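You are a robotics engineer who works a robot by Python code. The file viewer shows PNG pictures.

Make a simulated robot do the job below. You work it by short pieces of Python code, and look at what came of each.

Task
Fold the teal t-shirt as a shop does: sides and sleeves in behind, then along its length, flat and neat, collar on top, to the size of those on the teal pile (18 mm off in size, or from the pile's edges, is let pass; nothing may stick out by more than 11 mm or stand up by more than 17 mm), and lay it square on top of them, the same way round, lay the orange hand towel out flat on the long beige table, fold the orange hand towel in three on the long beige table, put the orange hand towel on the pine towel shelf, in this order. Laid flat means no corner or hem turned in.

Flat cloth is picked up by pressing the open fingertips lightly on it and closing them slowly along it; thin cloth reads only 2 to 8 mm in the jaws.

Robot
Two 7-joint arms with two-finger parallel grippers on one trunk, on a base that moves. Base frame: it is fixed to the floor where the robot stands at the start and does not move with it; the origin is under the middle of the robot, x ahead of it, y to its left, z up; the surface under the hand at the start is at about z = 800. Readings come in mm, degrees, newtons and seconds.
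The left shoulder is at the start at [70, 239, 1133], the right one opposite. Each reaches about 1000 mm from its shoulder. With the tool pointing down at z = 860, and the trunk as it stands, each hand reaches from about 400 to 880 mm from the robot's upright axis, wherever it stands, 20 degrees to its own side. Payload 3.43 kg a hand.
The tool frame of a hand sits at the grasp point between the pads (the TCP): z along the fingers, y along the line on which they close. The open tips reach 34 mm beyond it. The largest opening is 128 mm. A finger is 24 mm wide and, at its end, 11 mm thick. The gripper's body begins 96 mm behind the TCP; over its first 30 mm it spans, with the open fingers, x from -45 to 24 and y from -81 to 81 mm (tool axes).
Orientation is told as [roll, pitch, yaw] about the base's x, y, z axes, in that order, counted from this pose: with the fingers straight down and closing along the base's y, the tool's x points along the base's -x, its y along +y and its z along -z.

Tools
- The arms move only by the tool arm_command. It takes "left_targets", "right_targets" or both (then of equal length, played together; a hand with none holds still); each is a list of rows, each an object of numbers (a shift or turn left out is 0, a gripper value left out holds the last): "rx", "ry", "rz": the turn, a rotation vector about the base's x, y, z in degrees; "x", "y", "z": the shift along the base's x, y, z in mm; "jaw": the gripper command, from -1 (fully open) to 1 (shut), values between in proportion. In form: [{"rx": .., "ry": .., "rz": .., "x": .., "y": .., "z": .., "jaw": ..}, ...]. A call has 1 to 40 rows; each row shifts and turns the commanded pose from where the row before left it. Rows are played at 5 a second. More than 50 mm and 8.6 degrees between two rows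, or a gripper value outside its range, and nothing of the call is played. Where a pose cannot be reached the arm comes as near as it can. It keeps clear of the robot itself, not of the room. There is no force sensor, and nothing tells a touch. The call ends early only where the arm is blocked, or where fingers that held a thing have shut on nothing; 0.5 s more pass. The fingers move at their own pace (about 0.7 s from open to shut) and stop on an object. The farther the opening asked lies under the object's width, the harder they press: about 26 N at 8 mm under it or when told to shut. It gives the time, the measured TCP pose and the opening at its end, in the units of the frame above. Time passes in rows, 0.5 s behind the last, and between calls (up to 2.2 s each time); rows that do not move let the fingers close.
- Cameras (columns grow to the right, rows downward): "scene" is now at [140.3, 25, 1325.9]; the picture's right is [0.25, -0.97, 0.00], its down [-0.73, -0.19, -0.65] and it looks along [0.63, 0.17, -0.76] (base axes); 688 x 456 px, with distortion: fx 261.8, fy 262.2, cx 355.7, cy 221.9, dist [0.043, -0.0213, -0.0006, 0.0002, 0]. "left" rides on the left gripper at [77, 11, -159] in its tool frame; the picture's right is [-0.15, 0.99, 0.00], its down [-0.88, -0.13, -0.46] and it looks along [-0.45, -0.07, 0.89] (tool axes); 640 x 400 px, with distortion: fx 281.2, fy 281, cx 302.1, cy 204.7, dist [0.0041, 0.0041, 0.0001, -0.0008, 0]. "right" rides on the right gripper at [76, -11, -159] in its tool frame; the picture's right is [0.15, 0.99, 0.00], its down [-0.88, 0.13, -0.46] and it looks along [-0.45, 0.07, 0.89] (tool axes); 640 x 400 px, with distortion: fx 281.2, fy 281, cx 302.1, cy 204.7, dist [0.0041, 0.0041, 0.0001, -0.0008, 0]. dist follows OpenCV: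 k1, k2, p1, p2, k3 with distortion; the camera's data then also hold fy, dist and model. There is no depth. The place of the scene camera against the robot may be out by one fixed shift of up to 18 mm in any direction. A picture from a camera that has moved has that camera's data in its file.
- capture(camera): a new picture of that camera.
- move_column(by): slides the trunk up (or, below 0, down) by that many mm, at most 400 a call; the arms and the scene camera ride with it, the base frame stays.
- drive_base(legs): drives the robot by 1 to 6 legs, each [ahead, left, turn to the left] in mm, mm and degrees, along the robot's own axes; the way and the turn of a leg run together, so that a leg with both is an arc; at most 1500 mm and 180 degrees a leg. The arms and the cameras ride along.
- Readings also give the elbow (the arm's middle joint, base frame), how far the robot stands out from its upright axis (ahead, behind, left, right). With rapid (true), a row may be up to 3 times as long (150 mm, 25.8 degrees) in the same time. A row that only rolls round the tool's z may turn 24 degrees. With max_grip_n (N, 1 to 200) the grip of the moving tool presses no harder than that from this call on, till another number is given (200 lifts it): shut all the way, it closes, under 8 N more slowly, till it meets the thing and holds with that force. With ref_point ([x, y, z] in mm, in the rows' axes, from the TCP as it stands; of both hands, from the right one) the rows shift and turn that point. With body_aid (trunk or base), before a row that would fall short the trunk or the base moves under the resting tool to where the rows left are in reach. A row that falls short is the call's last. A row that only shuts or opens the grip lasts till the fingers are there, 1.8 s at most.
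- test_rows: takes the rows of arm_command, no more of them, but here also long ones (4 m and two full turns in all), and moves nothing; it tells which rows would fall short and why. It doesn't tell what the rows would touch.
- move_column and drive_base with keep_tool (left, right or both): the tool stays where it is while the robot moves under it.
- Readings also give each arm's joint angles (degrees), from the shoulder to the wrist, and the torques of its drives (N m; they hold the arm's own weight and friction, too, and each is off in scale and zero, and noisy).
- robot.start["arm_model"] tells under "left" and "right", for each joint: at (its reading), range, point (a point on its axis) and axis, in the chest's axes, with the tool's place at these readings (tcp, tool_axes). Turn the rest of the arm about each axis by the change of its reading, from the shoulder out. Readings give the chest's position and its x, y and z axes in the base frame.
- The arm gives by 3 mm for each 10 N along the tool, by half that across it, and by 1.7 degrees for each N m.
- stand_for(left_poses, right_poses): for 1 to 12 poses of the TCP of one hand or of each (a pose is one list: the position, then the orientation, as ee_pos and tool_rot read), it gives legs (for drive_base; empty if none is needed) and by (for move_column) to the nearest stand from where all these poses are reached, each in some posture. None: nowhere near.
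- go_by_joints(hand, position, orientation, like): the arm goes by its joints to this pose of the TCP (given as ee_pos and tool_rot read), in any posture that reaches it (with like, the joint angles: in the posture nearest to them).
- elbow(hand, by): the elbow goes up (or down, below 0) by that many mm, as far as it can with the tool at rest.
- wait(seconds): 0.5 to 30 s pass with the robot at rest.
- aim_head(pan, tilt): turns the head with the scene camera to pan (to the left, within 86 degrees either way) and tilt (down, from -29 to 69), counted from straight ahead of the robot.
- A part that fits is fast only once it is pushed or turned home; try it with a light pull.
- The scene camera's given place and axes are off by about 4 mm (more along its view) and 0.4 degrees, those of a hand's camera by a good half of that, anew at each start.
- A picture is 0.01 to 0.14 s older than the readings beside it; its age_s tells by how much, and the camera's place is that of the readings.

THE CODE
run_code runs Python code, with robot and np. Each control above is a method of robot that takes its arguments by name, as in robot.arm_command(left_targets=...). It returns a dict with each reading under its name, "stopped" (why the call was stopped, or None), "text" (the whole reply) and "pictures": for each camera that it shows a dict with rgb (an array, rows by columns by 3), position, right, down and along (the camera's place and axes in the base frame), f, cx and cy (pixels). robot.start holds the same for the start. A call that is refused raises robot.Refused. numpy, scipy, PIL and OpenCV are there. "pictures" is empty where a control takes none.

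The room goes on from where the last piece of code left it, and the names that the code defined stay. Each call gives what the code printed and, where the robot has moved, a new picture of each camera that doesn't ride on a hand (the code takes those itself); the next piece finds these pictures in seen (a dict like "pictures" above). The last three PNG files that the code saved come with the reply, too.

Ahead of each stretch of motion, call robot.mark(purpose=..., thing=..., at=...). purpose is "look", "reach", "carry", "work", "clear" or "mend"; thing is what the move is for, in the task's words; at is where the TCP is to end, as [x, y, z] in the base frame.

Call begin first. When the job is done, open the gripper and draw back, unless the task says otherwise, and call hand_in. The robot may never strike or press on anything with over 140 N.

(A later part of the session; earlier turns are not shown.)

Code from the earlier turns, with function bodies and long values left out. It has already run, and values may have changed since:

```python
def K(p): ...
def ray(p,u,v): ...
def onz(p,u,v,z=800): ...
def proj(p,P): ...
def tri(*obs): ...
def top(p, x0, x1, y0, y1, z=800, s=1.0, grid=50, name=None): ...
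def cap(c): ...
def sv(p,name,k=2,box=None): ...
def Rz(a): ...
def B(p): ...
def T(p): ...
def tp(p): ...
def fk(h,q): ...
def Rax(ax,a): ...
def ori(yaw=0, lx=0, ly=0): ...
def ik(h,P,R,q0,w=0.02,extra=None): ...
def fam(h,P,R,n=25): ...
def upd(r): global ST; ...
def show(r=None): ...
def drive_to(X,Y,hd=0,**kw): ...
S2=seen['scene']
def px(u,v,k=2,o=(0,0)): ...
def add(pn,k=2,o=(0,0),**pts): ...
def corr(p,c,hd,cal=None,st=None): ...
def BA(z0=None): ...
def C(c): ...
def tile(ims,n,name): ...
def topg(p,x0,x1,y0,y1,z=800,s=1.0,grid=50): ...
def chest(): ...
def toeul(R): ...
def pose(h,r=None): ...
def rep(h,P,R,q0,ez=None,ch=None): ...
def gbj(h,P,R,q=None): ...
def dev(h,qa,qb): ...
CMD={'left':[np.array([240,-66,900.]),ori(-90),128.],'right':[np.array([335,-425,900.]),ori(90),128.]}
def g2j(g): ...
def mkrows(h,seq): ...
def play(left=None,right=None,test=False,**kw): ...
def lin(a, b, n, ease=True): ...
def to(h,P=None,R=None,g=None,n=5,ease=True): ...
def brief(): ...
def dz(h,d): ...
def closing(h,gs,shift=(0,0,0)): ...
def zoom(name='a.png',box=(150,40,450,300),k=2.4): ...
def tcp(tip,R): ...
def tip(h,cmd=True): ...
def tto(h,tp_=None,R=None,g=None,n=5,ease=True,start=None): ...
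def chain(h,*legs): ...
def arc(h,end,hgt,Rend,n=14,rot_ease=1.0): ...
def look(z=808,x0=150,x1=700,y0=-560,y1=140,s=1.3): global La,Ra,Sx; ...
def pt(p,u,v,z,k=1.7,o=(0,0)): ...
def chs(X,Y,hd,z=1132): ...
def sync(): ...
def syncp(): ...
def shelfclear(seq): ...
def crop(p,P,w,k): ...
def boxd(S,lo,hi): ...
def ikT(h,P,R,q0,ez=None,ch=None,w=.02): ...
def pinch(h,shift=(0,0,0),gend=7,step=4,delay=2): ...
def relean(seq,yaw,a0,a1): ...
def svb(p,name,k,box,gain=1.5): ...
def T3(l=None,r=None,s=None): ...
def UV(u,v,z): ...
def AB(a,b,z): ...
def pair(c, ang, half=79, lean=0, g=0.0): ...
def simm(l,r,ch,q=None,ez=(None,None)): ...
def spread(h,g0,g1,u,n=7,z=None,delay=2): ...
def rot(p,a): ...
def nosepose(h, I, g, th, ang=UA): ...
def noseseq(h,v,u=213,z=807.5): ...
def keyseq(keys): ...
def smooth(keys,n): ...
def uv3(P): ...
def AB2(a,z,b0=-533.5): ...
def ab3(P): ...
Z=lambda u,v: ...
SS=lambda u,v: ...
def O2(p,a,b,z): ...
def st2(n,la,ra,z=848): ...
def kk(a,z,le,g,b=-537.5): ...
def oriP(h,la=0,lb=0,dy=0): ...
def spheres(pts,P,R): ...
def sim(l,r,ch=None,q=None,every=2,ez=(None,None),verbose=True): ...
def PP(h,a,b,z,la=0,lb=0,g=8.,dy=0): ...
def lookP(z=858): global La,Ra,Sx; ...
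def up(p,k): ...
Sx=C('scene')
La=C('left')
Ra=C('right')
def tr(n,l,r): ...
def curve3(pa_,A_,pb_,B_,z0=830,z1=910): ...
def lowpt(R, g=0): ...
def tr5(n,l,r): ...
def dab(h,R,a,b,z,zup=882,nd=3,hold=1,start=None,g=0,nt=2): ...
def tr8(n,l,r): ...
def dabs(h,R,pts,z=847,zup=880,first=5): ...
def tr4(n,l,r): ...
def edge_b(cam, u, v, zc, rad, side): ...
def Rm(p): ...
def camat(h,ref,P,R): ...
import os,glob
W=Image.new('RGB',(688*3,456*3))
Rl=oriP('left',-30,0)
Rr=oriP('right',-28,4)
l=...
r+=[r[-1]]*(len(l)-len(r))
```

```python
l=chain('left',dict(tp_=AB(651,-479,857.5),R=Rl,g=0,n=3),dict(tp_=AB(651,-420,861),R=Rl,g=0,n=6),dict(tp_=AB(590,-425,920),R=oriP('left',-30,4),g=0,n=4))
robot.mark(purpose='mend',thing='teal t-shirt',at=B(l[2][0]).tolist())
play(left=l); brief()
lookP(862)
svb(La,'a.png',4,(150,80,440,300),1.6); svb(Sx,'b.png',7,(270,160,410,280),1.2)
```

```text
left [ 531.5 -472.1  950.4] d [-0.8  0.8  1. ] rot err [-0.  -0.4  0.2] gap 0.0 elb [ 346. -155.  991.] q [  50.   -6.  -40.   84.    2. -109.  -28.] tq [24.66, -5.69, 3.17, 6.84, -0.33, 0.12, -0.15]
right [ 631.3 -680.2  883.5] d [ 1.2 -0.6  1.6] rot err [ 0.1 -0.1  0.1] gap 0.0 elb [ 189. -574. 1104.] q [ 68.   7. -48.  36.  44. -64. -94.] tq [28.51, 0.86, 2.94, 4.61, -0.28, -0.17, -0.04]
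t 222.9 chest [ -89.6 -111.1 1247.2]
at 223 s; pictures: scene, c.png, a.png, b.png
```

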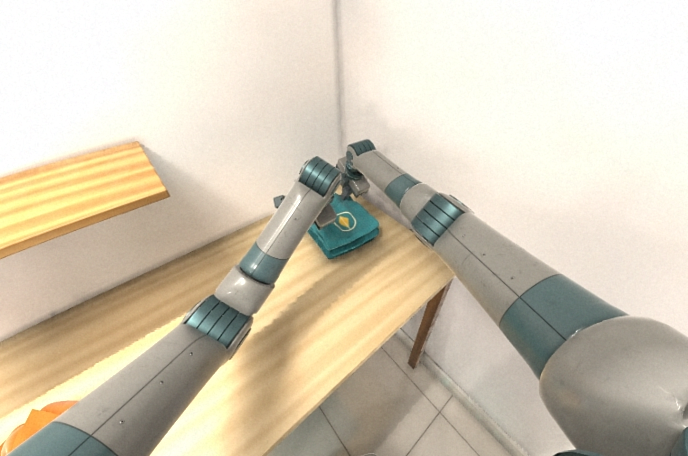

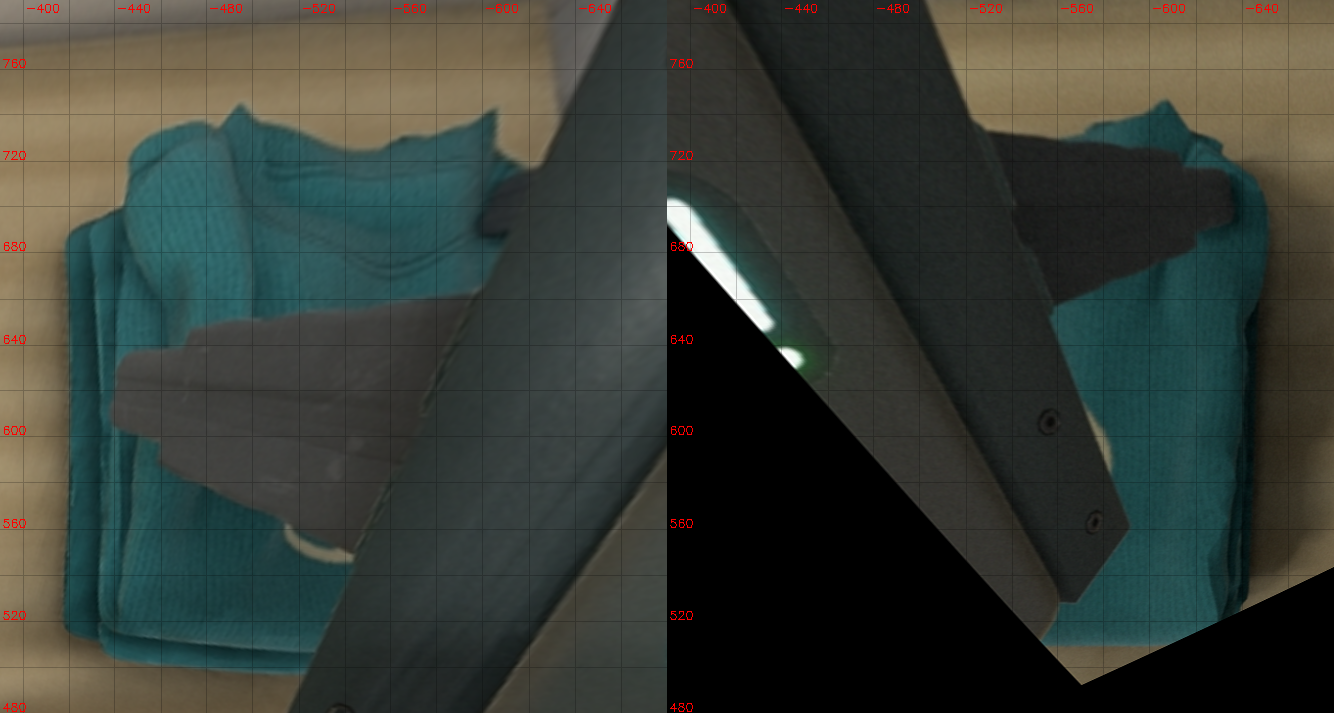

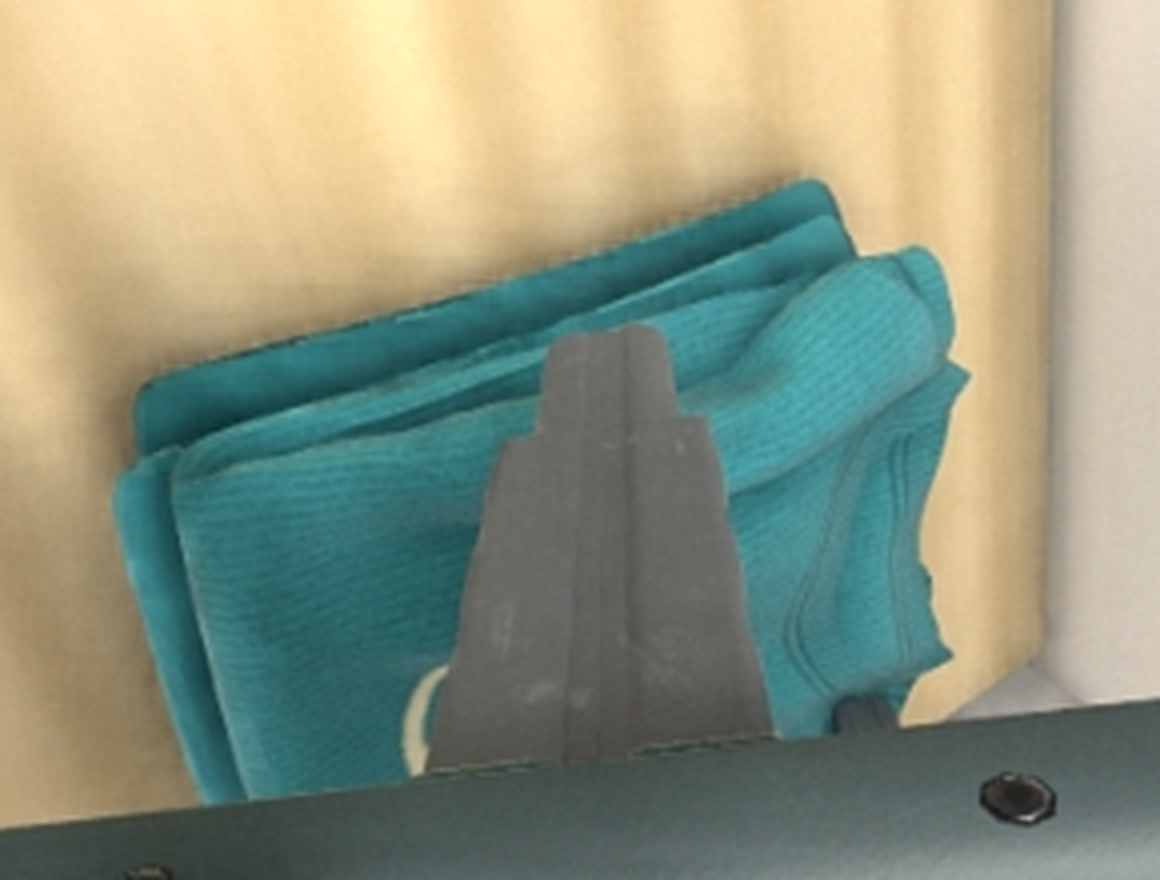

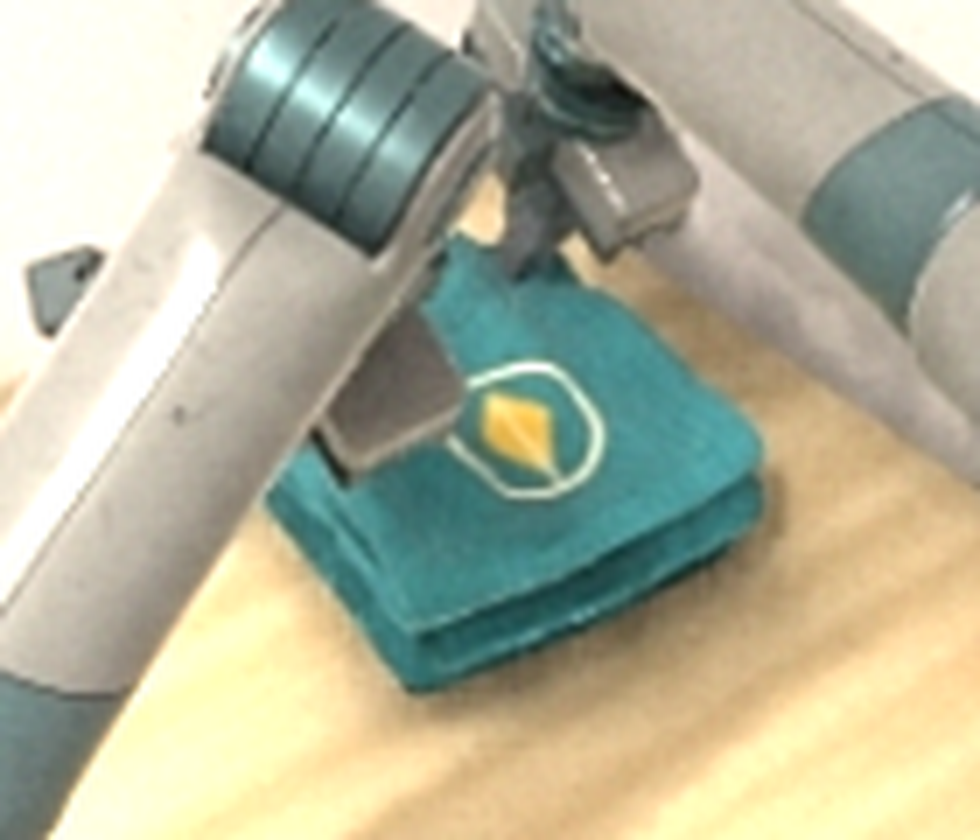

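```python
Rr=oriP('right',-28,-4); lpr=lowpt(Rr,0); Rl=oriP('left',-28,22); lpl=lowpt(Rl,0); print(lpr,lpl)
r=chain('right',dict(tp_=AB(700,-620,882),R=oriP('right',-28,3),g=0,n=2),dict(tp_=AB(625-lpr[0],-580,888),R=Rr,g=0,n=3),dict(tp_=AB(625-lpr[0],-580,847.5-lpr[2]),R=Rr,g=0,n=3))
l=chain('left',dict(tp_=AB(650-lpl[0],-505,915),R=Rl,g=0,n=6),dict(tp_=AB(650-lpl[0],-524,895),R=Rl,g=0,n=2),dict(tp_=AB(650-lpl[0],-526,855-lpl[2]),R=Rl,g=0,n=3),
   dict(tp_=AB(650-lpl[0],-480,852-lpl[2]),R=oriP('left',-28,16),g=0,n=6,ease=False),dict(tp_=AB(650-lpl[0],-455,856),R=oriP('left',-28,6),g=0,n=4,ease=False),dict(tp_=AB(650-lpl[0],-455,853),R=oriP('left',-28,4),g=0,n=2),
   dict(tp_=AB(650,-450,890),R=oriP('left',-28,6),g=0,n=2),dict(tp_=AB(560,-435,925),R=oriP('left',-31,8),g=0,n=4))
r+=[r[-1]]*(len(l)-len(r))
sim(l,r,every=2)
```

```text
[ -9.5 -11.8  -6. ] [-8.6 10.1 -9.4]
0  l q[50, -6, -39, 82, 3, -106, -28] e0 el[349, -159, 993] r q[68, 8, -48, 39, 44, -66, -93] e0 el[188, -582, 1104] rw/bw/shelf/arms/table [44, 152, 150, 100, 118]
2  l q[51, -7, -36, 77, 6, -96, -29] e0 el[352, -163, 1000] r q[65, 12, -47, 51, 46, -72, -89] e0 el[164, -605, 1088] rw/bw/shelf/arms/table [50, 173, 140, 92, 125]
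4  l q[52, -7, -33, 71, 9, -86, -31] e0 el[356, -169, 1009] r q[60, 18, -45, 67, 49, -77, -82] e0 el[121, -631, 1056] rw/bw/shelf/arms/table [67, 191, 131, 49, 133]
6  l q[53, -9, -33, 66, 10, -81, -31] e0 el[353, -178, 1015] r q[58, 18, -46, 66, 48, -75, -83] e0 el[118, -626, 1046] rw/bw/shelf/arms/table [67, 183, 136, 34, 133]
8  l q[53, -10, -33, 62, 9, -78, -31] e0 el[348, -183, 1015] r q[57, 18, -46, 65, 48, -74, -84] e0 el[118, -624, 1042] rw/bw/shelf/arms/table [67, 184, 147, 24, 123]
10  l q[52, -10, -34, 60, 9, -75, -31] e0 el[343, -182, 1009] r q[57, 18, -46, 65, 48, -74, -84] e0 el[118, -624, 1042] rw/bw/shelf/arms/table [67, 184, 156, 24, 123]
12  l q[51, -9, -34, 62, 8, -77, -31] e0 el[346, -176, 1005] r q[57, 18, -46, 65, 48, -74, -84] e0 el[118, -624, 1042] rw/bw/shelf/arms/table [67, 184, 152, 34, 123]
14  l q[51, -8, -34, 64, 8, -80, -31] e0 el[348, -169, 1001] r q[57, 18, -46, 65, 48, -74, -84] e0 el[118, -624, 1042] rw/bw/shelf/arms/table [67, 183, 149, 45, 123]
16  l q[50, -7, -35, 66, 7, -83, -31] e0 el[351, -163, 998] r q[57, 18, -46, 65, 48, -74, -84] e0 el[118, -624, 1042] rw/bw/shelf/arms/table [67, 182, 146, 56, 122]
18  l q[52, -7, -36, 64, 6, -86, -31] e0 el[353, -169, 1006] r q[57, 18, -46, 65, 48, -74, -84] e0 el[118, -624, 1042] rw/bw/shelf/arms/table [67, 183, 145, 57, 123]
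20  l q[53, -8, -37, 62, 4, -89, -31] e0 el[354, -176, 1014] r q[57, 18, -46, 65, 48, -74, -84] e0 el[118, -624, 1042] rw/bw/shelf/arms/table [67, 183, 145, 58, 123]
22  l q[54, -9, -38, 59, 4, -90, -31] e0 el[353, -182, 1020] r q[57, 18, -46, 65, 48, -74, -84] e0 el[118, -624, 1042] rw/bw/shelf/arms/table [67, 183, 147, 53, 122]
24  l q[54, -8, -37, 67, 5, -95, -31] e0 el[359, -174, 1018] r q[57, 18, -46, 65, 48, -74, -84] e0 el[118, -624, 1042] rw/bw/shelf/arms/table [67, 191, 135, 64, 123]
26  l q[50, -7, -39, 80, 3, -102, -29] e0 el[346, -161, 992] r q[57, 18, -46, 65, 48, -74, -84] e0 el[118, -624, 1042] rw/bw/shelf/arms/table [67, 219, 153, 83, 117]
28  l q[46, -7, -41, 90, 1, -109, -27] e0 el[333, -154, 973] r q[57, 18, -46, 65, 48, -74, -84] e0 el[118, -624, 1042] rw/bw/shelf/arms/table [67, 219, 174, 99, 98]
at 223 s; pictures: none, as the robot has not moved
```

```python
robot.mark(purpose='work',thing='teal t-shirt',at=B(l[22][0]).tolist())
play(left=l,right=r); brief()
lookP(856)
svb(La,'a.png',4,(170,80,460,300),1.6); svb(Ra,'b.png',3,(130,80,560,300),1.6)
```

```text
left [ 501.2 -477.1  954.8] d [-0.1  0.8  1. ] rot err [-0.1 -0.3  0.3] gap 0.0 elb [ 331. -151.  974.] q [  46.   -7.  -41.   91.    0. -109.  -26.] tq [24.23, -6.87, 2.56, 6.83, -0.41, 0.24, 0.01]
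right [ 563.3 -636.4  884.7] d [ 0.1 -0.4  1.3] rot err [-0.1 -0.3  0.1] gap 0.0 elb [ 113. -621. 1042.] q [ 57.  18. -45.  66.  48. -74. -84.] tq [26.03, 2.09, 4.89, 4.6, -0.12, -0.17, -0.03]
t 229.4 chest [ -89.9 -111.4 1247.2]
at 229 s; pictures: scene, c.png, a.png, b.png
```

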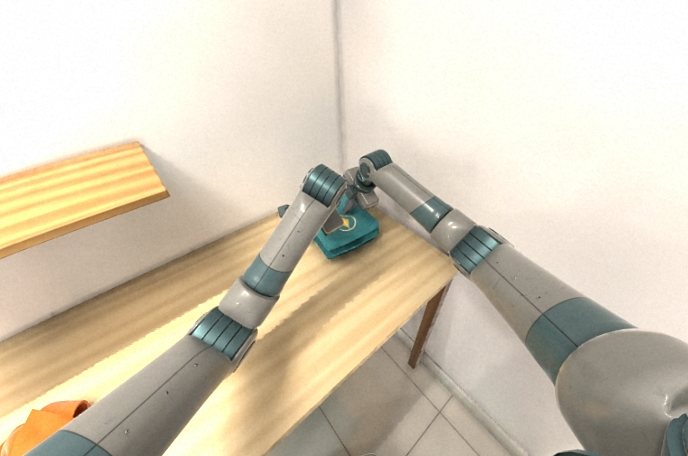

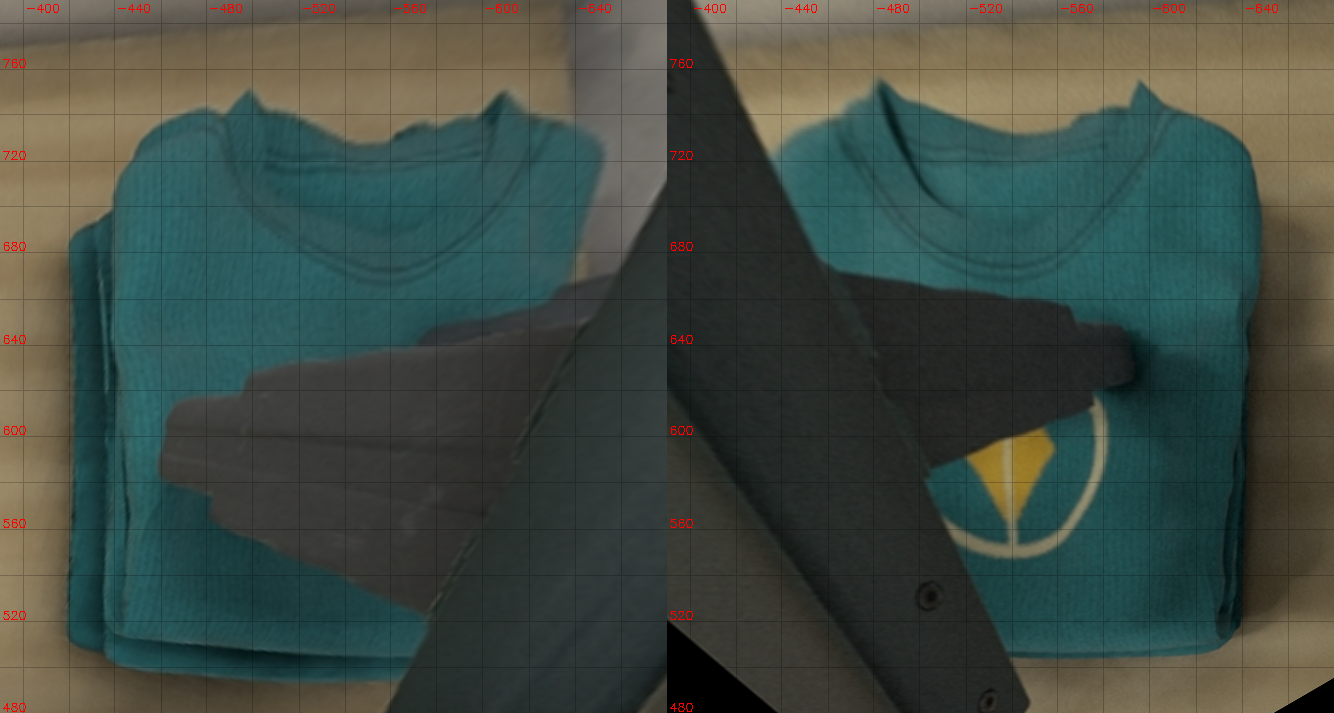

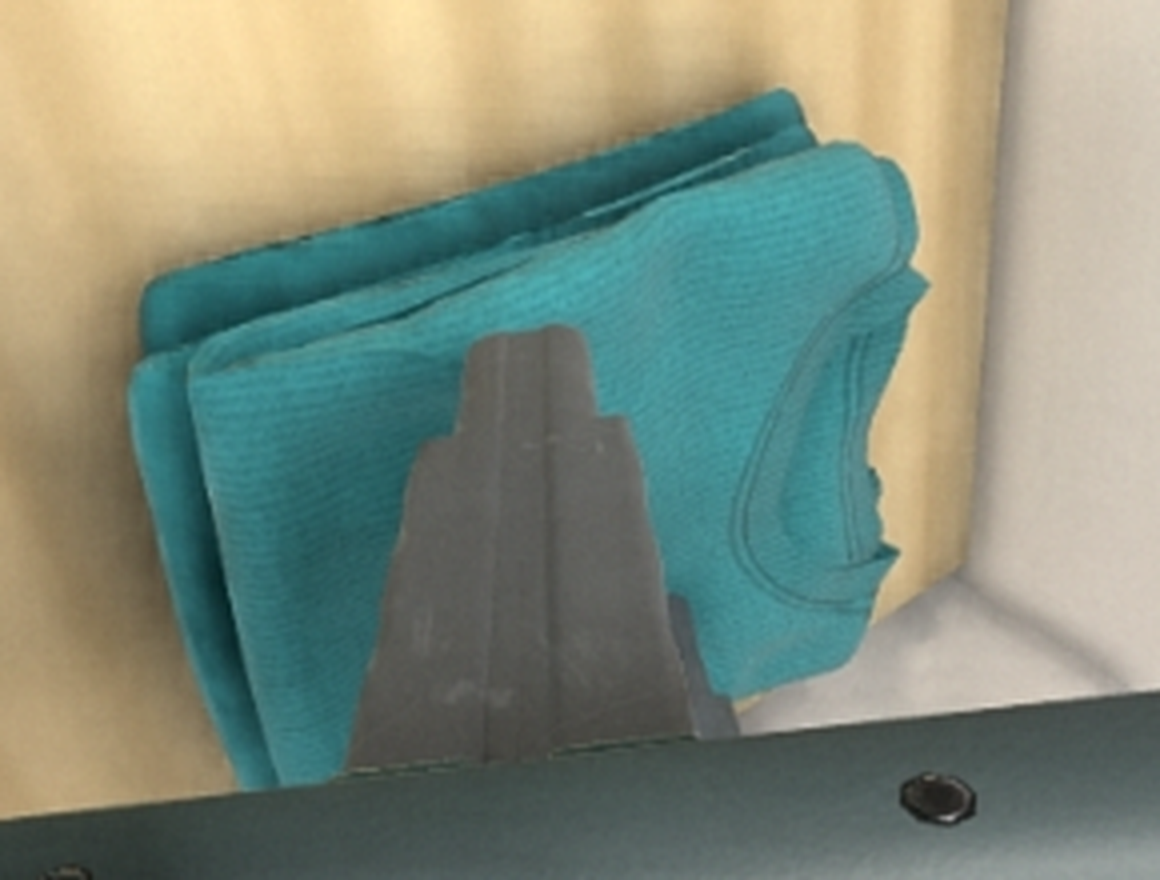

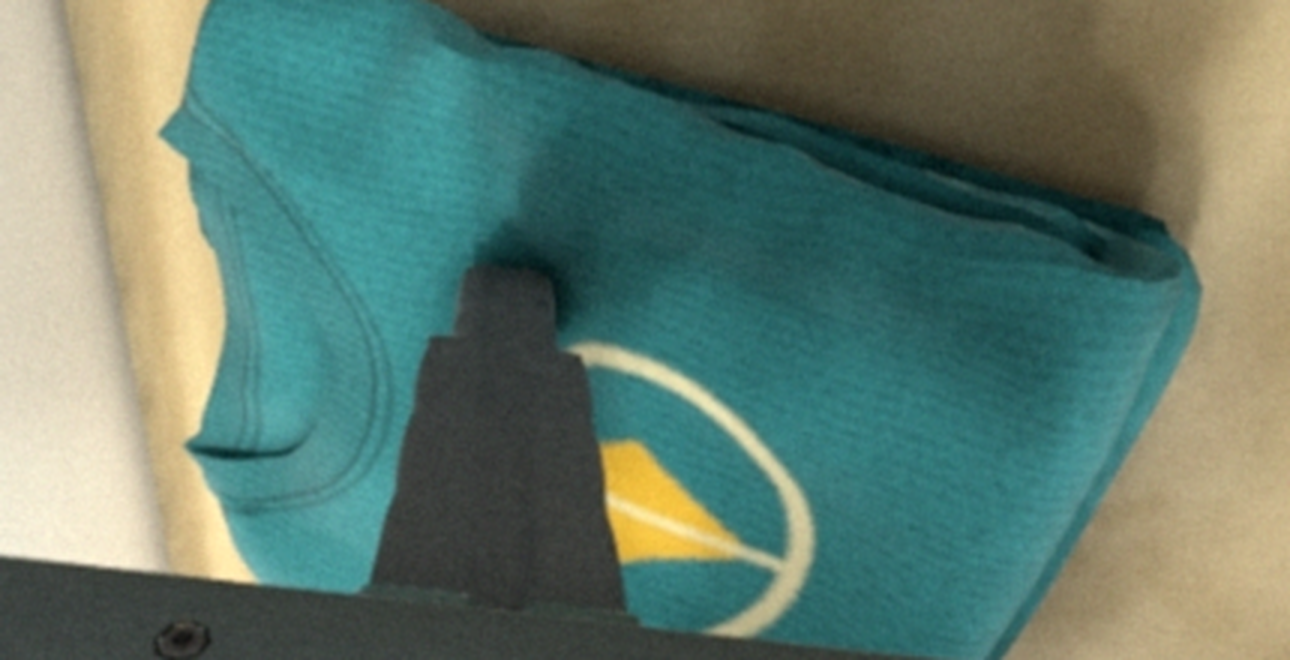

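```python
Rl=oriP('left',-30,8); lpl=lowpt(Rl,0)
l=dab('left',Rl,612,-459,847,zup=882,nd=2,nt=4)
l+=tto('left',AB(688-lpl[0],-459,882-lpl[2]),Rl,0,2,start=l[-1]); l+=tto('left',AB(688-lpl[0],-459,846.5-lpl[2]),Rl,0,3,start=l[-1])
r=tto('right',tip('right'),CMD['right'][1],0,len(l))
Rr0=oriP('right',-28,14); print(lowpt(Rr0,0))
r+=tto('right',AB(640,-590,890),oriP('right',-28,0),0,2,start=r[-1])
r+=tto('right',AB(685,-668,888),Rr0,0,4,start=r[-1]); r+=tto('right',AB(692,-668,856),Rr0,0,3,start=r[-1])
r+=tto('right',AB(692,-640,857),oriP('right',-28,9),0,3,ease=False,start=r[-1]); r+=tto('right',AB(690,-609,858.5),oriP('right',-28,2),0,4,ease=False,start=r[-1])
n1=len(r)
r+=tto('right',AB(690,-640,862),oriP('right',-28,9),0,3,start=r[-1]); r+=tto('right',AB(600,-632,920),oriP('right',-27,6),0,4,start=r[-1])
l+=[l[-1]]*(len(r)-len(l)); print(len(l),n1)
sim(l,r,every=3)
```

```text
[-9.  11.  -7.9]
37 30
0  l q[47, -7, -40, 87, 1, -106, -27] e0 el[335, -156, 977] r q[57, 17, -45, 65, 48, -74, -84] e0 el[118, -623, 1040] rw/bw/shelf/arms/table [67, 219, 171, 96, 102]
3  l q[50, -8, -39, 74, 3, -96, -28] e0 el[345, -168, 996] r q[57, 17, -45, 65, 48, -74, -84] e0 el[118, -623, 1040] rw/bw/shelf/arms/table [67, 219, 157, 61, 121]
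6  l q[48, -7, -40, 71, 2, -92, -28] e0 el[337, -162, 984] r q[57, 17, -45, 65, 48, -74, -84] e0 el[118, -623, 1040] rw/bw/shelf/arms/table [67, 219, 172, 57, 109]
9  l q[53, -7, -37, 66, 4, -91, -30] e0 el[359, -173, 1016] r q[57, 17, -45, 65, 48, -74, -84] e0 el[118, -623, 1040] rw/bw/shelf/arms/table [67, 187, 136, 58, 123]
12  l q[56, -8, -36, 56, 5, -83, -32] e0 el[366, -179, 1032] r q[57, 17, -45, 65, 48, -74, -84] e0 el[118, -623, 1040] rw/bw/shelf/arms/table [67, 149, 125, 60, 123]
15  l q[56, -8, -37, 55, 5, -82, -32] e0 el[364, -178, 1029] r q[60, 17, -46, 67, 45, -78, -82] e0 el[127, -628, 1059] rw/bw/shelf/arms/table [69, 149, 130, 71, 119]
18  l q[56, -8, -37, 55, 5, -82, -32] e0 el[364, -178, 1029] r q[66, 14, -51, 52, 38, -71, -86] e0 el[159, -613, 1091] rw/bw/shelf/arms/table [42, 149, 130, 97, 119]
21  l q[56, -8, -37, 55, 5, -82, -32] e0 el[364, -178, 1029] r q[67, 11, -52, 44, 36, -66, -88] e0 el[174, -596, 1095] rw/bw/shelf/arms/table [35, 149, 130, 100, 119]
24  l q[56, -8, -37, 55, 5, -82, -32] e0 el[364, -178, 1029] r q[66, 10, -51, 43, 38, -66, -89] e0 el[176, -591, 1091] rw/bw/shelf/arms/table [42, 149, 130, 92, 119]
27  l q[56, -8, -37, 55, 5, -82, -32] e0 el[364, -178, 1029] r q[65, 10, -49, 44, 42, -67, -90] e0 el[175, -591, 1088] rw/bw/shelf/arms/table [49, 149, 130, 79, 119]
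30  l q[56, -8, -37, 55, 5, -82, -32] e0 el[364, -178, 1029] r q[65, 10, -48, 45, 43, -68, -90] e0 el[173, -592, 1087] rw/bw/shelf/arms/table [50, 149, 130, 76, 119]
33  l q[56, -8, -37, 55, 5, -82, -32] e0 el[364, -178, 1029] r q[64, 14, -50, 53, 39, -71, -86] e0 el[155, -611, 1081] rw/bw/shelf/arms/table [46, 149, 130, 89, 119]
36  l q[56, -8, -37, 55, 5, -82, -32] e0 el[364, -178, 1029] r q[61, 24, -47, 76, 43, -84, -79] e0 el[96, -660, 1067] rw/bw/shelf/arms/table [51, 149, 130, 107, 119]
at 229 s; pictures: none, as the robot has not moved
```

```python
robot.mark(purpose='mend',thing='teal t-shirt',at=B(r[29][0]).tolist())
play(left=l,right=r); brief()
lookP(858)
svb(La,'a.png',3,(0,80,430,300),1.6); svb(Ra,'b.png',4,(170,90,450,300),1.6)
```

```text
left [ 635.7 -514.   884.2] d [-0.4  0.2  1.5] rot err [-0.  -0.5  0.4] gap 0.0 elb [ 361. -175. 1028.] q [ 55.  -8. -37.  56.   4. -82. -31.] tq [26.29, -5.23, 1.58, 7.23, -0.17, 0.06, -0.02]
right [ 525.2 -679.5  950.1] d [ 0.  -0.5 -0. ] rot err [-0.  -0.1  0.2] gap 0.0 elb [  91. -658. 1069.] q [ 60.  24. -47.  77.  44. -84. -79.] tq [27.78, 3.21, 6.88, 4.52, -0.19, 0.2, -0.07]
t 237.4 chest [ -89.6 -111.6 1247.5]
at 237 s; pictures: scene, c.png, a.png, b.png
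```

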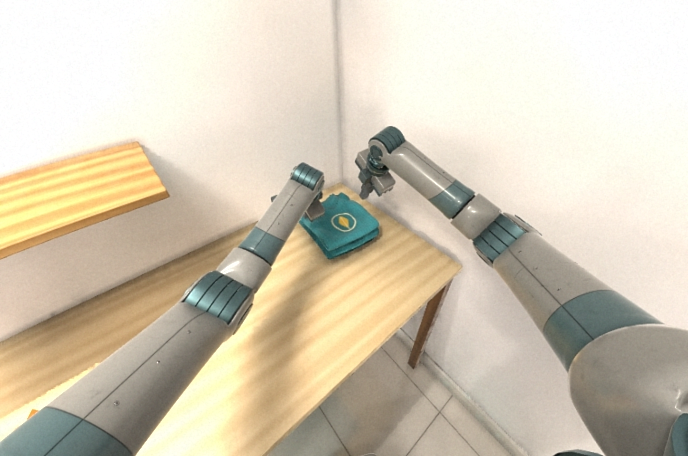

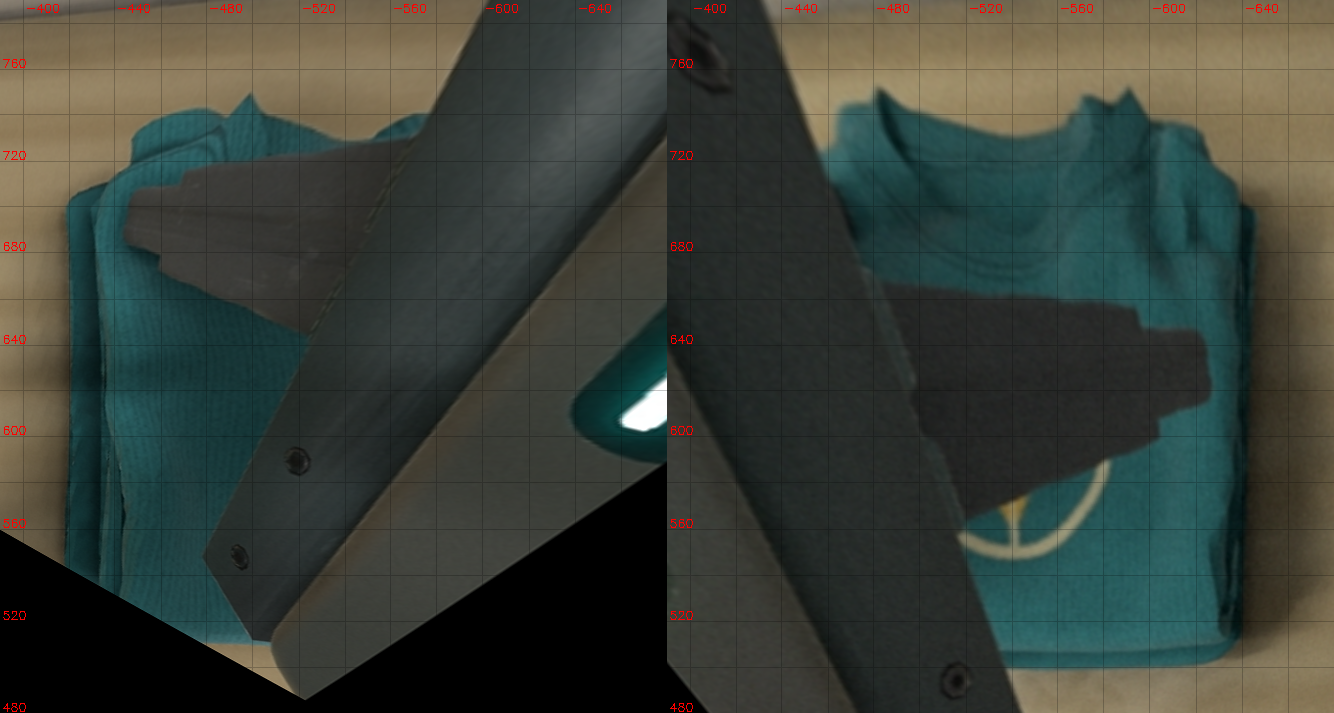

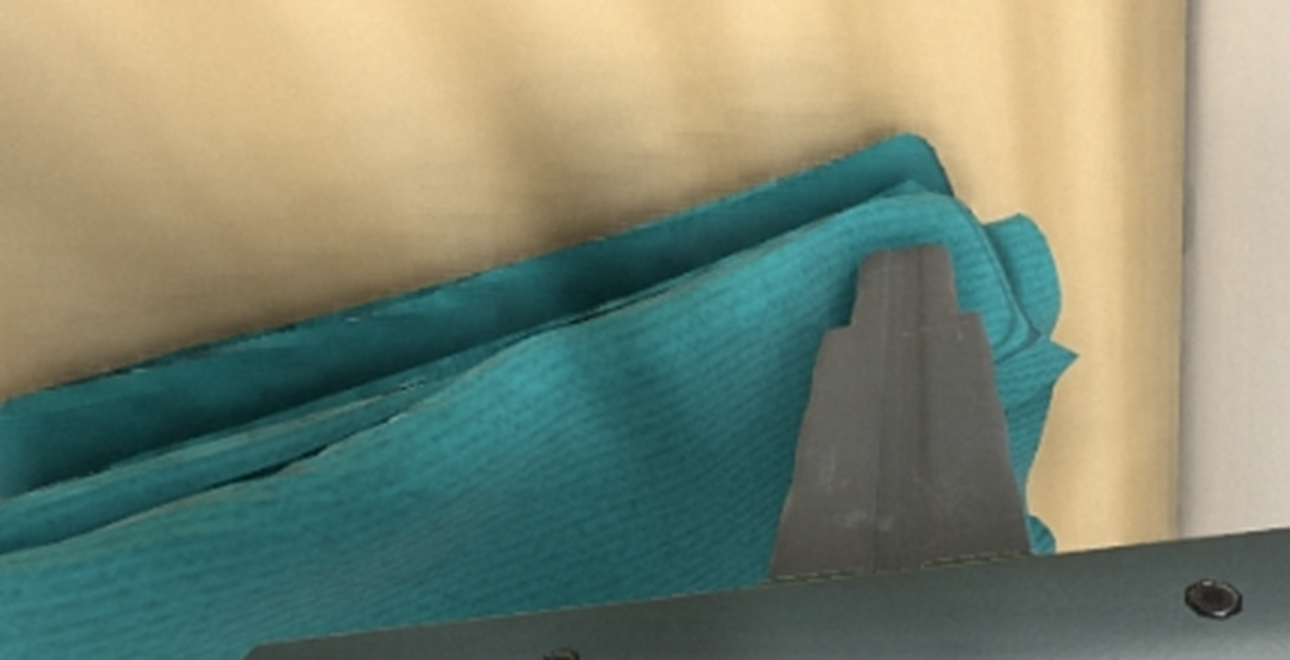

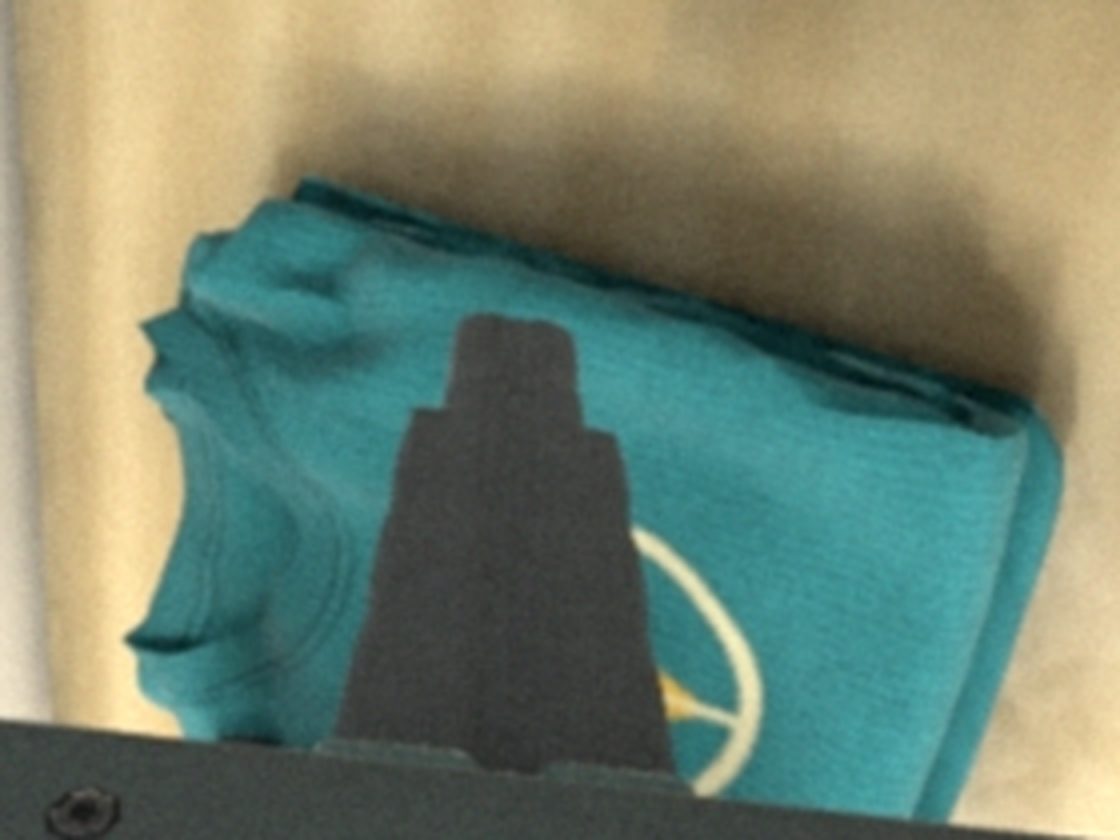

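```python
Rl=oriP('left',-30,20); lpl=lowpt(Rl,0); Rr=oriP('right',-28,-4); lpr=lowpt(Rr,0)
l=tto('left',AB(692,-462,885),oriP('left',-30,12),0,2); l+=tto('left',AB(635-lpl[0],-518,890),Rl,0,3,start=l[-1]); l+=tto('left',AB(635-lpl[0],-518,847.5-lpl[2]),Rl,0,3,start=l[-1])
r=dab('right',Rr,692,-580,847,zup=884,nd=3,nt=7)
Rr2=oriP('right',-28,2); lp2=lowpt(Rr2,0)
r+=tto('right',AB(694-lp2[0],-613,884),Rr2,0,1,start=r[-1]); r+=tto('right',AB(694-lp2[0],-613,846.5-lp2[2]),Rr2,0,3,start=r[-1])
l+=[l[-1]]*(len(r)-len(l))
l+=tto('left',AB(640,-505,893),oriP('left',-30,16),0,2,start=l[-1]); l+=tto('left',AB(600,-410,915),oriP('left',-30,4),0,5,start=l[-1])
r+=[r[-1]]*(len(l)-len(r))
sim(l,r,every=2)
```

```text
0  l q[55, -7, -36, 59, 6, -83, -32] e0 el[367, -173, 1026] r q[61, 22, -47, 74, 44, -83, -80] e0 el[103, -655, 1068] rw/bw/shelf/arms/table [52, 152, 125, 104, 134]
2  l q[54, -7, -35, 64, 7, -84, -31] e0 el[361, -171, 1017] r q[63, 18, -47, 65, 45, -79, -83] e0 el[130, -635, 1075] rw/bw/shelf/arms/table [54, 168, 129, 74, 140]
4  l q[51, -9, -35, 67, 6, -81, -29] e0 el[341, -180, 1004] r q[65, 13, -46, 53, 47, -74, -88] e0 el[163, -607, 1088] rw/bw/shelf/arms/table [58, 175, 158, 35, 128]
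6  l q[50, -9, -36, 65, 6, -78, -28] e0 el[337, -177, 996] r q[68, 8, -45, 43, 49, -70, -92] e0 el[187, -584, 1104] rw/bw/shelf/arms/table [60, 152, 167, 31, 119]
8  l q[49, -9, -36, 64, 5, -77, -28] e0 el[335, -176, 993] r q[66, 7, -45, 40, 49, -67, -94] e0 el[187, -578, 1095] rw/bw/shelf/arms/table [60, 152, 171, 31, 116]
10  l q[49, -9, -36, 64, 5, -77, -28] e0 el[335, -176, 993] r q[66, 7, -45, 39, 49, -66, -95] e0 el[188, -575, 1092] rw/bw/shelf/arms/table [60, 152, 171, 33, 116]
12  l q[49, -9, -36, 64, 5, -77, -28] e0 el[335, -176, 993] r q[68, 8, -45, 43, 49, -70, -92] e0 el[187, -584, 1104] rw/bw/shelf/arms/table [60, 152, 171, 32, 116]
14  l q[49, -9, -36, 64, 5, -77, -28] e0 el[335, -176, 993] r q[68, 8, -47, 39, 45, -67, -93] e0 el[189, -583, 1106] rw/bw/shelf/arms/table [47, 151, 171, 50, 116]
16  l q[49, -9, -36, 64, 5, -77, -28] e0 el[335, -176, 993] r q[67, 7, -47, 37, 45, -64, -94] e0 el[191, -576, 1100] rw/bw/shelf/arms/table [47, 151, 171, 52, 116]
18  l q[52, -10, -36, 67, 5, -86, -29] e0 el[343, -182, 1008] r q[67, 7, -47, 37, 45, -64, -94] e0 el[191, -576, 1100] rw/bw/shelf/arms/table [47, 151, 156, 61, 120]
20  l q[50, -8, -37, 75, 4, -94, -29] e0 el[346, -168, 998] r q[67, 7, -47, 37, 45, -64, -94] e0 el[191, -576, 1100] rw/bw/shelf/arms/table [47, 151, 152, 83, 120]
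22  l q[49, -5, -39, 83, 3, -105, -29] e0 el[351, -151, 988] r q[67, 7, -47, 37, 45, -64, -94] e0 el[191, -576, 1100] rw/bw/shelf/arms/table [47, 151, 147, 107, 113]
23  l q[49, -5, -39, 85, 3, -108, -29] e0 el[352, -146, 985] r q[67, 7, -47, 37, 45, -64, -94] e0 el[191, -576, 1100] rw/bw/shelf/arms/table [47, 151, 145, 114, 110]
at 237 s; pictures: none, as the robot has not moved
```

```python
robot.mark(purpose='work',thing='teal t-shirt',at=B(r[-1][0]).tolist())
play(left=l,right=r); brief()
lookP(858)
svb(La,'a.png',4,(130,100,420,300),1.6); svb(Ra,'b.png',3,(210,90,640,300),1.6)
```

```text
left [ 542.8 -458.   945.3] d [-0.9  0.9  0.9] rot err [-0.  -0.4  0.2] gap 0.0 elb [ 352. -142.  987.] q [  49.   -4.  -40.   86.    3. -108.  -28.] tq [24.9, -5.9, 2.48, 6.6, -0.52, 0.24, -0.04]
right [ 630.7 -672.6  884. ] d [ 1.3 -0.9  1.9] rot err [-0.1 -0.1  0.1] gap 0.0 elb [ 188. -574. 1101.] q [ 67.   8. -47.  38.  45. -65. -94.] tq [28.29, 0.27, 2.92, 4.98, -0.1, 0.01, -0.02]
t 243.0 chest [ -89.6 -111.2 1248.1]
at 243 s; pictures: scene, c.png, a.png, b.png
```

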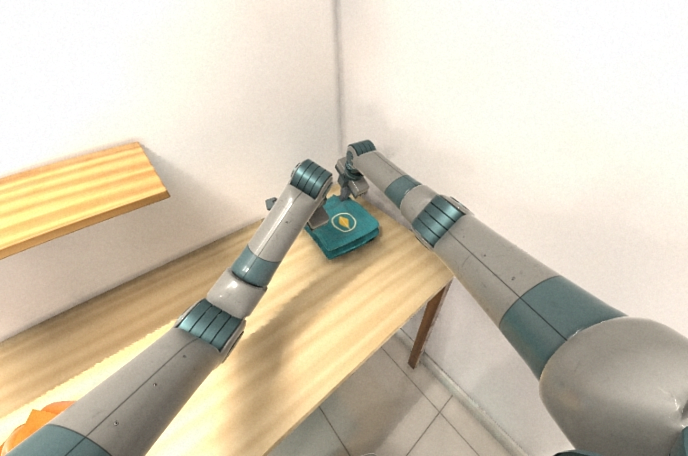

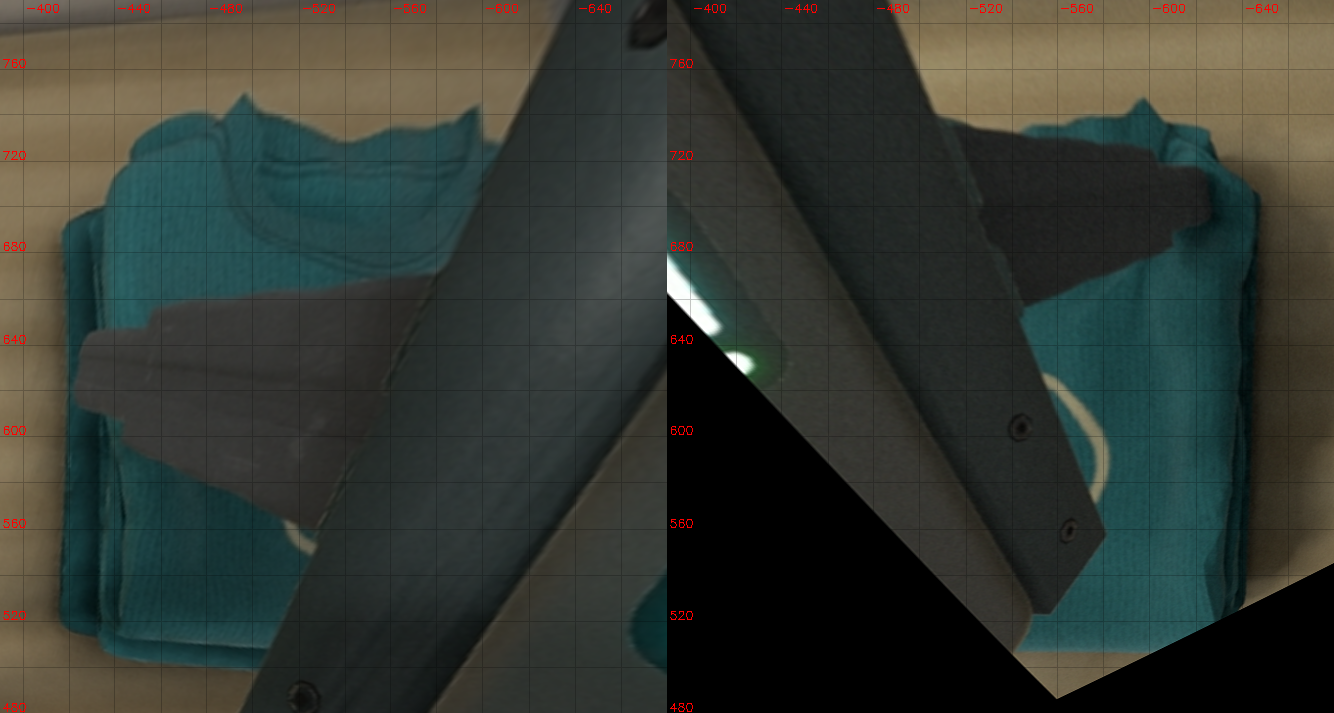

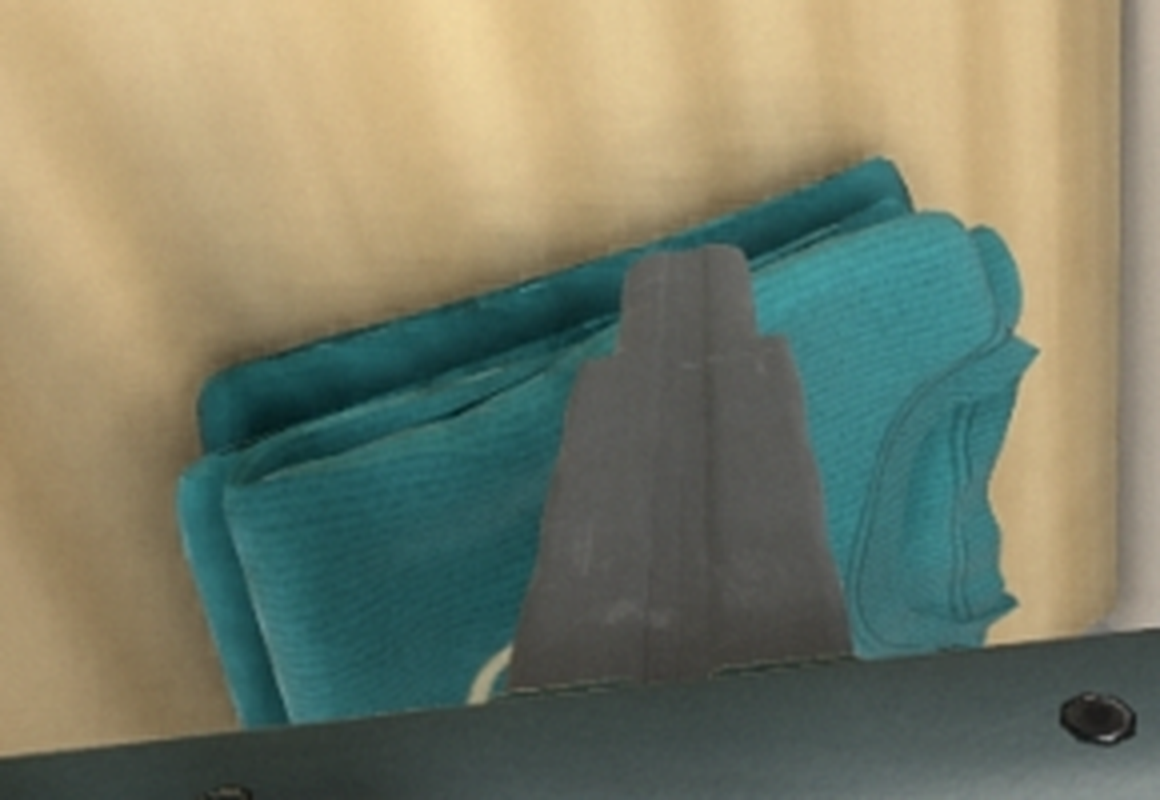

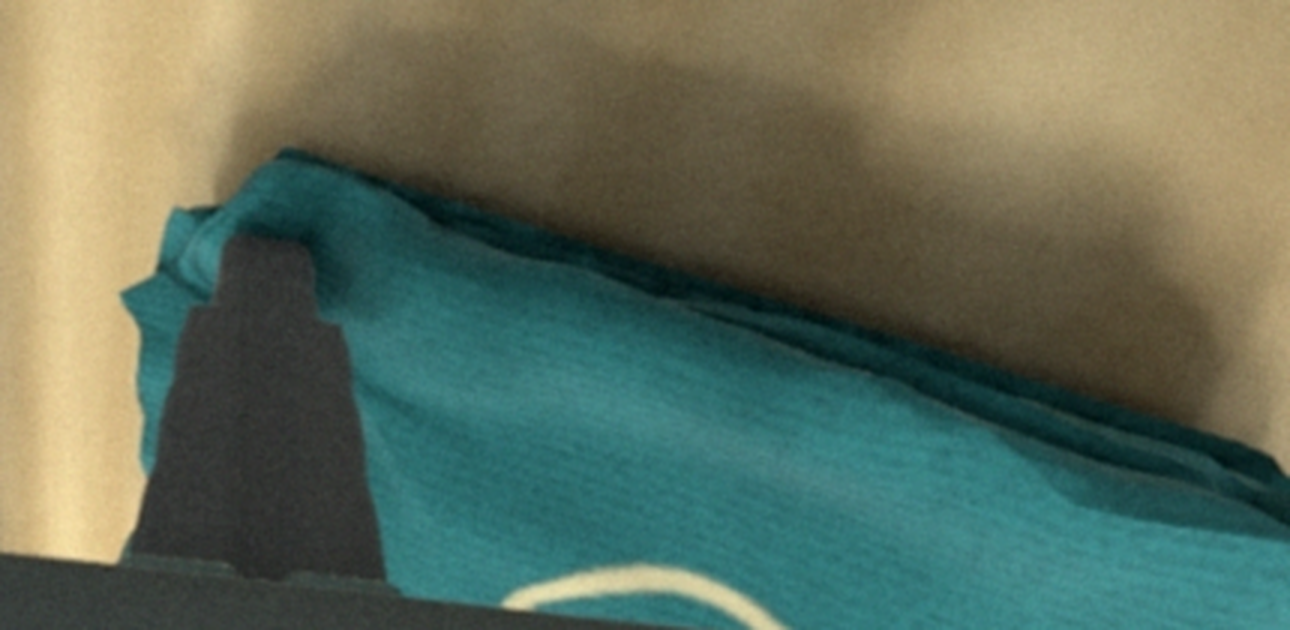

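```python
Rl=oriP('left',-30,0)
l=chain('left',dict(tp_=AB(660,-412,880),R=Rl,g=0,n=4),dict(tp_=AB(672,-414,854.5),R=Rl,g=0,n=2),dict(tp_=AB(672,-432,855.5),R=Rl,g=0,n=2,ease=False),dict(tp_=AB(670,-450,858.5),R=Rl,g=0,n=2,ease=False),dict(tp_=AB(668,-477,858),R=Rl,g=0,n=4,ease=False))
sim(l,None,every=4)
robot.mark(purpose='mend',thing='teal t-shirt',at=B(l[-1][0]).tolist())
play(left=l); brief()
lookP(862)
svb(La,'a.png',3,(0,80,430,300),1.6); svb(Ra,'b.png',3,(210,90,640,300),1.6)
```

```text
0  l q[50, -4, -40, 82, 3, -106, -29] e0 el[357, -146, 991] rw/bw/shelf/arms/table [47, 151, 140, 115, 116]
4  l q[53, -5, -40, 66, 3, -96, -31] e0 el[366, -158, 1012] rw/bw/shelf/arms/table [47, 151, 131, 103, 120]
8  l q[55, -9, -40, 57, 2, -91, -30] e0 el[359, -184, 1029] rw/bw/shelf/arms/table [47, 151, 140, 76, 120]
12  l q[58, -12, -40, 49, 2, -87, -29] e0 el[350, -211, 1052] rw/bw/shelf/arms/table [47, 151, 145, 47, 120]
13  l q[59, -13, -40, 47, 2, -86, -29] e0 el[347, -218, 1058] rw/bw/shelf/arms/table [47, 151, 145, 40, 120]
left [ 604.4 -533.4  887.6] d [-0.7  0.6  0.2] rot err [ 0.2 -0.4  0.2] gap 0.0 elb [ 345. -213. 1056.] q [ 59. -13. -41.  48.   1. -87. -28.] tq [28.72, -6.63, 1.48, 7.23, -0.47, 0.37, -0.04]
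right [ 630.6 -672.8  884. ] d [ 1.2 -1.1  1.9] rot err [-0.1 -0.1  0.1] gap 0.0 elb [ 187. -575. 1101.] q [ 67.   8. -47.  38.  45. -65. -94.] tq [28.29, 0.19, 3.01, 4.75, -0.05, 0.05, -0.08]
t 246.2 chest [ -89.6 -111.6 1248.1]
at 246 s; pictures: scene, c.png, a.png, b.png
```

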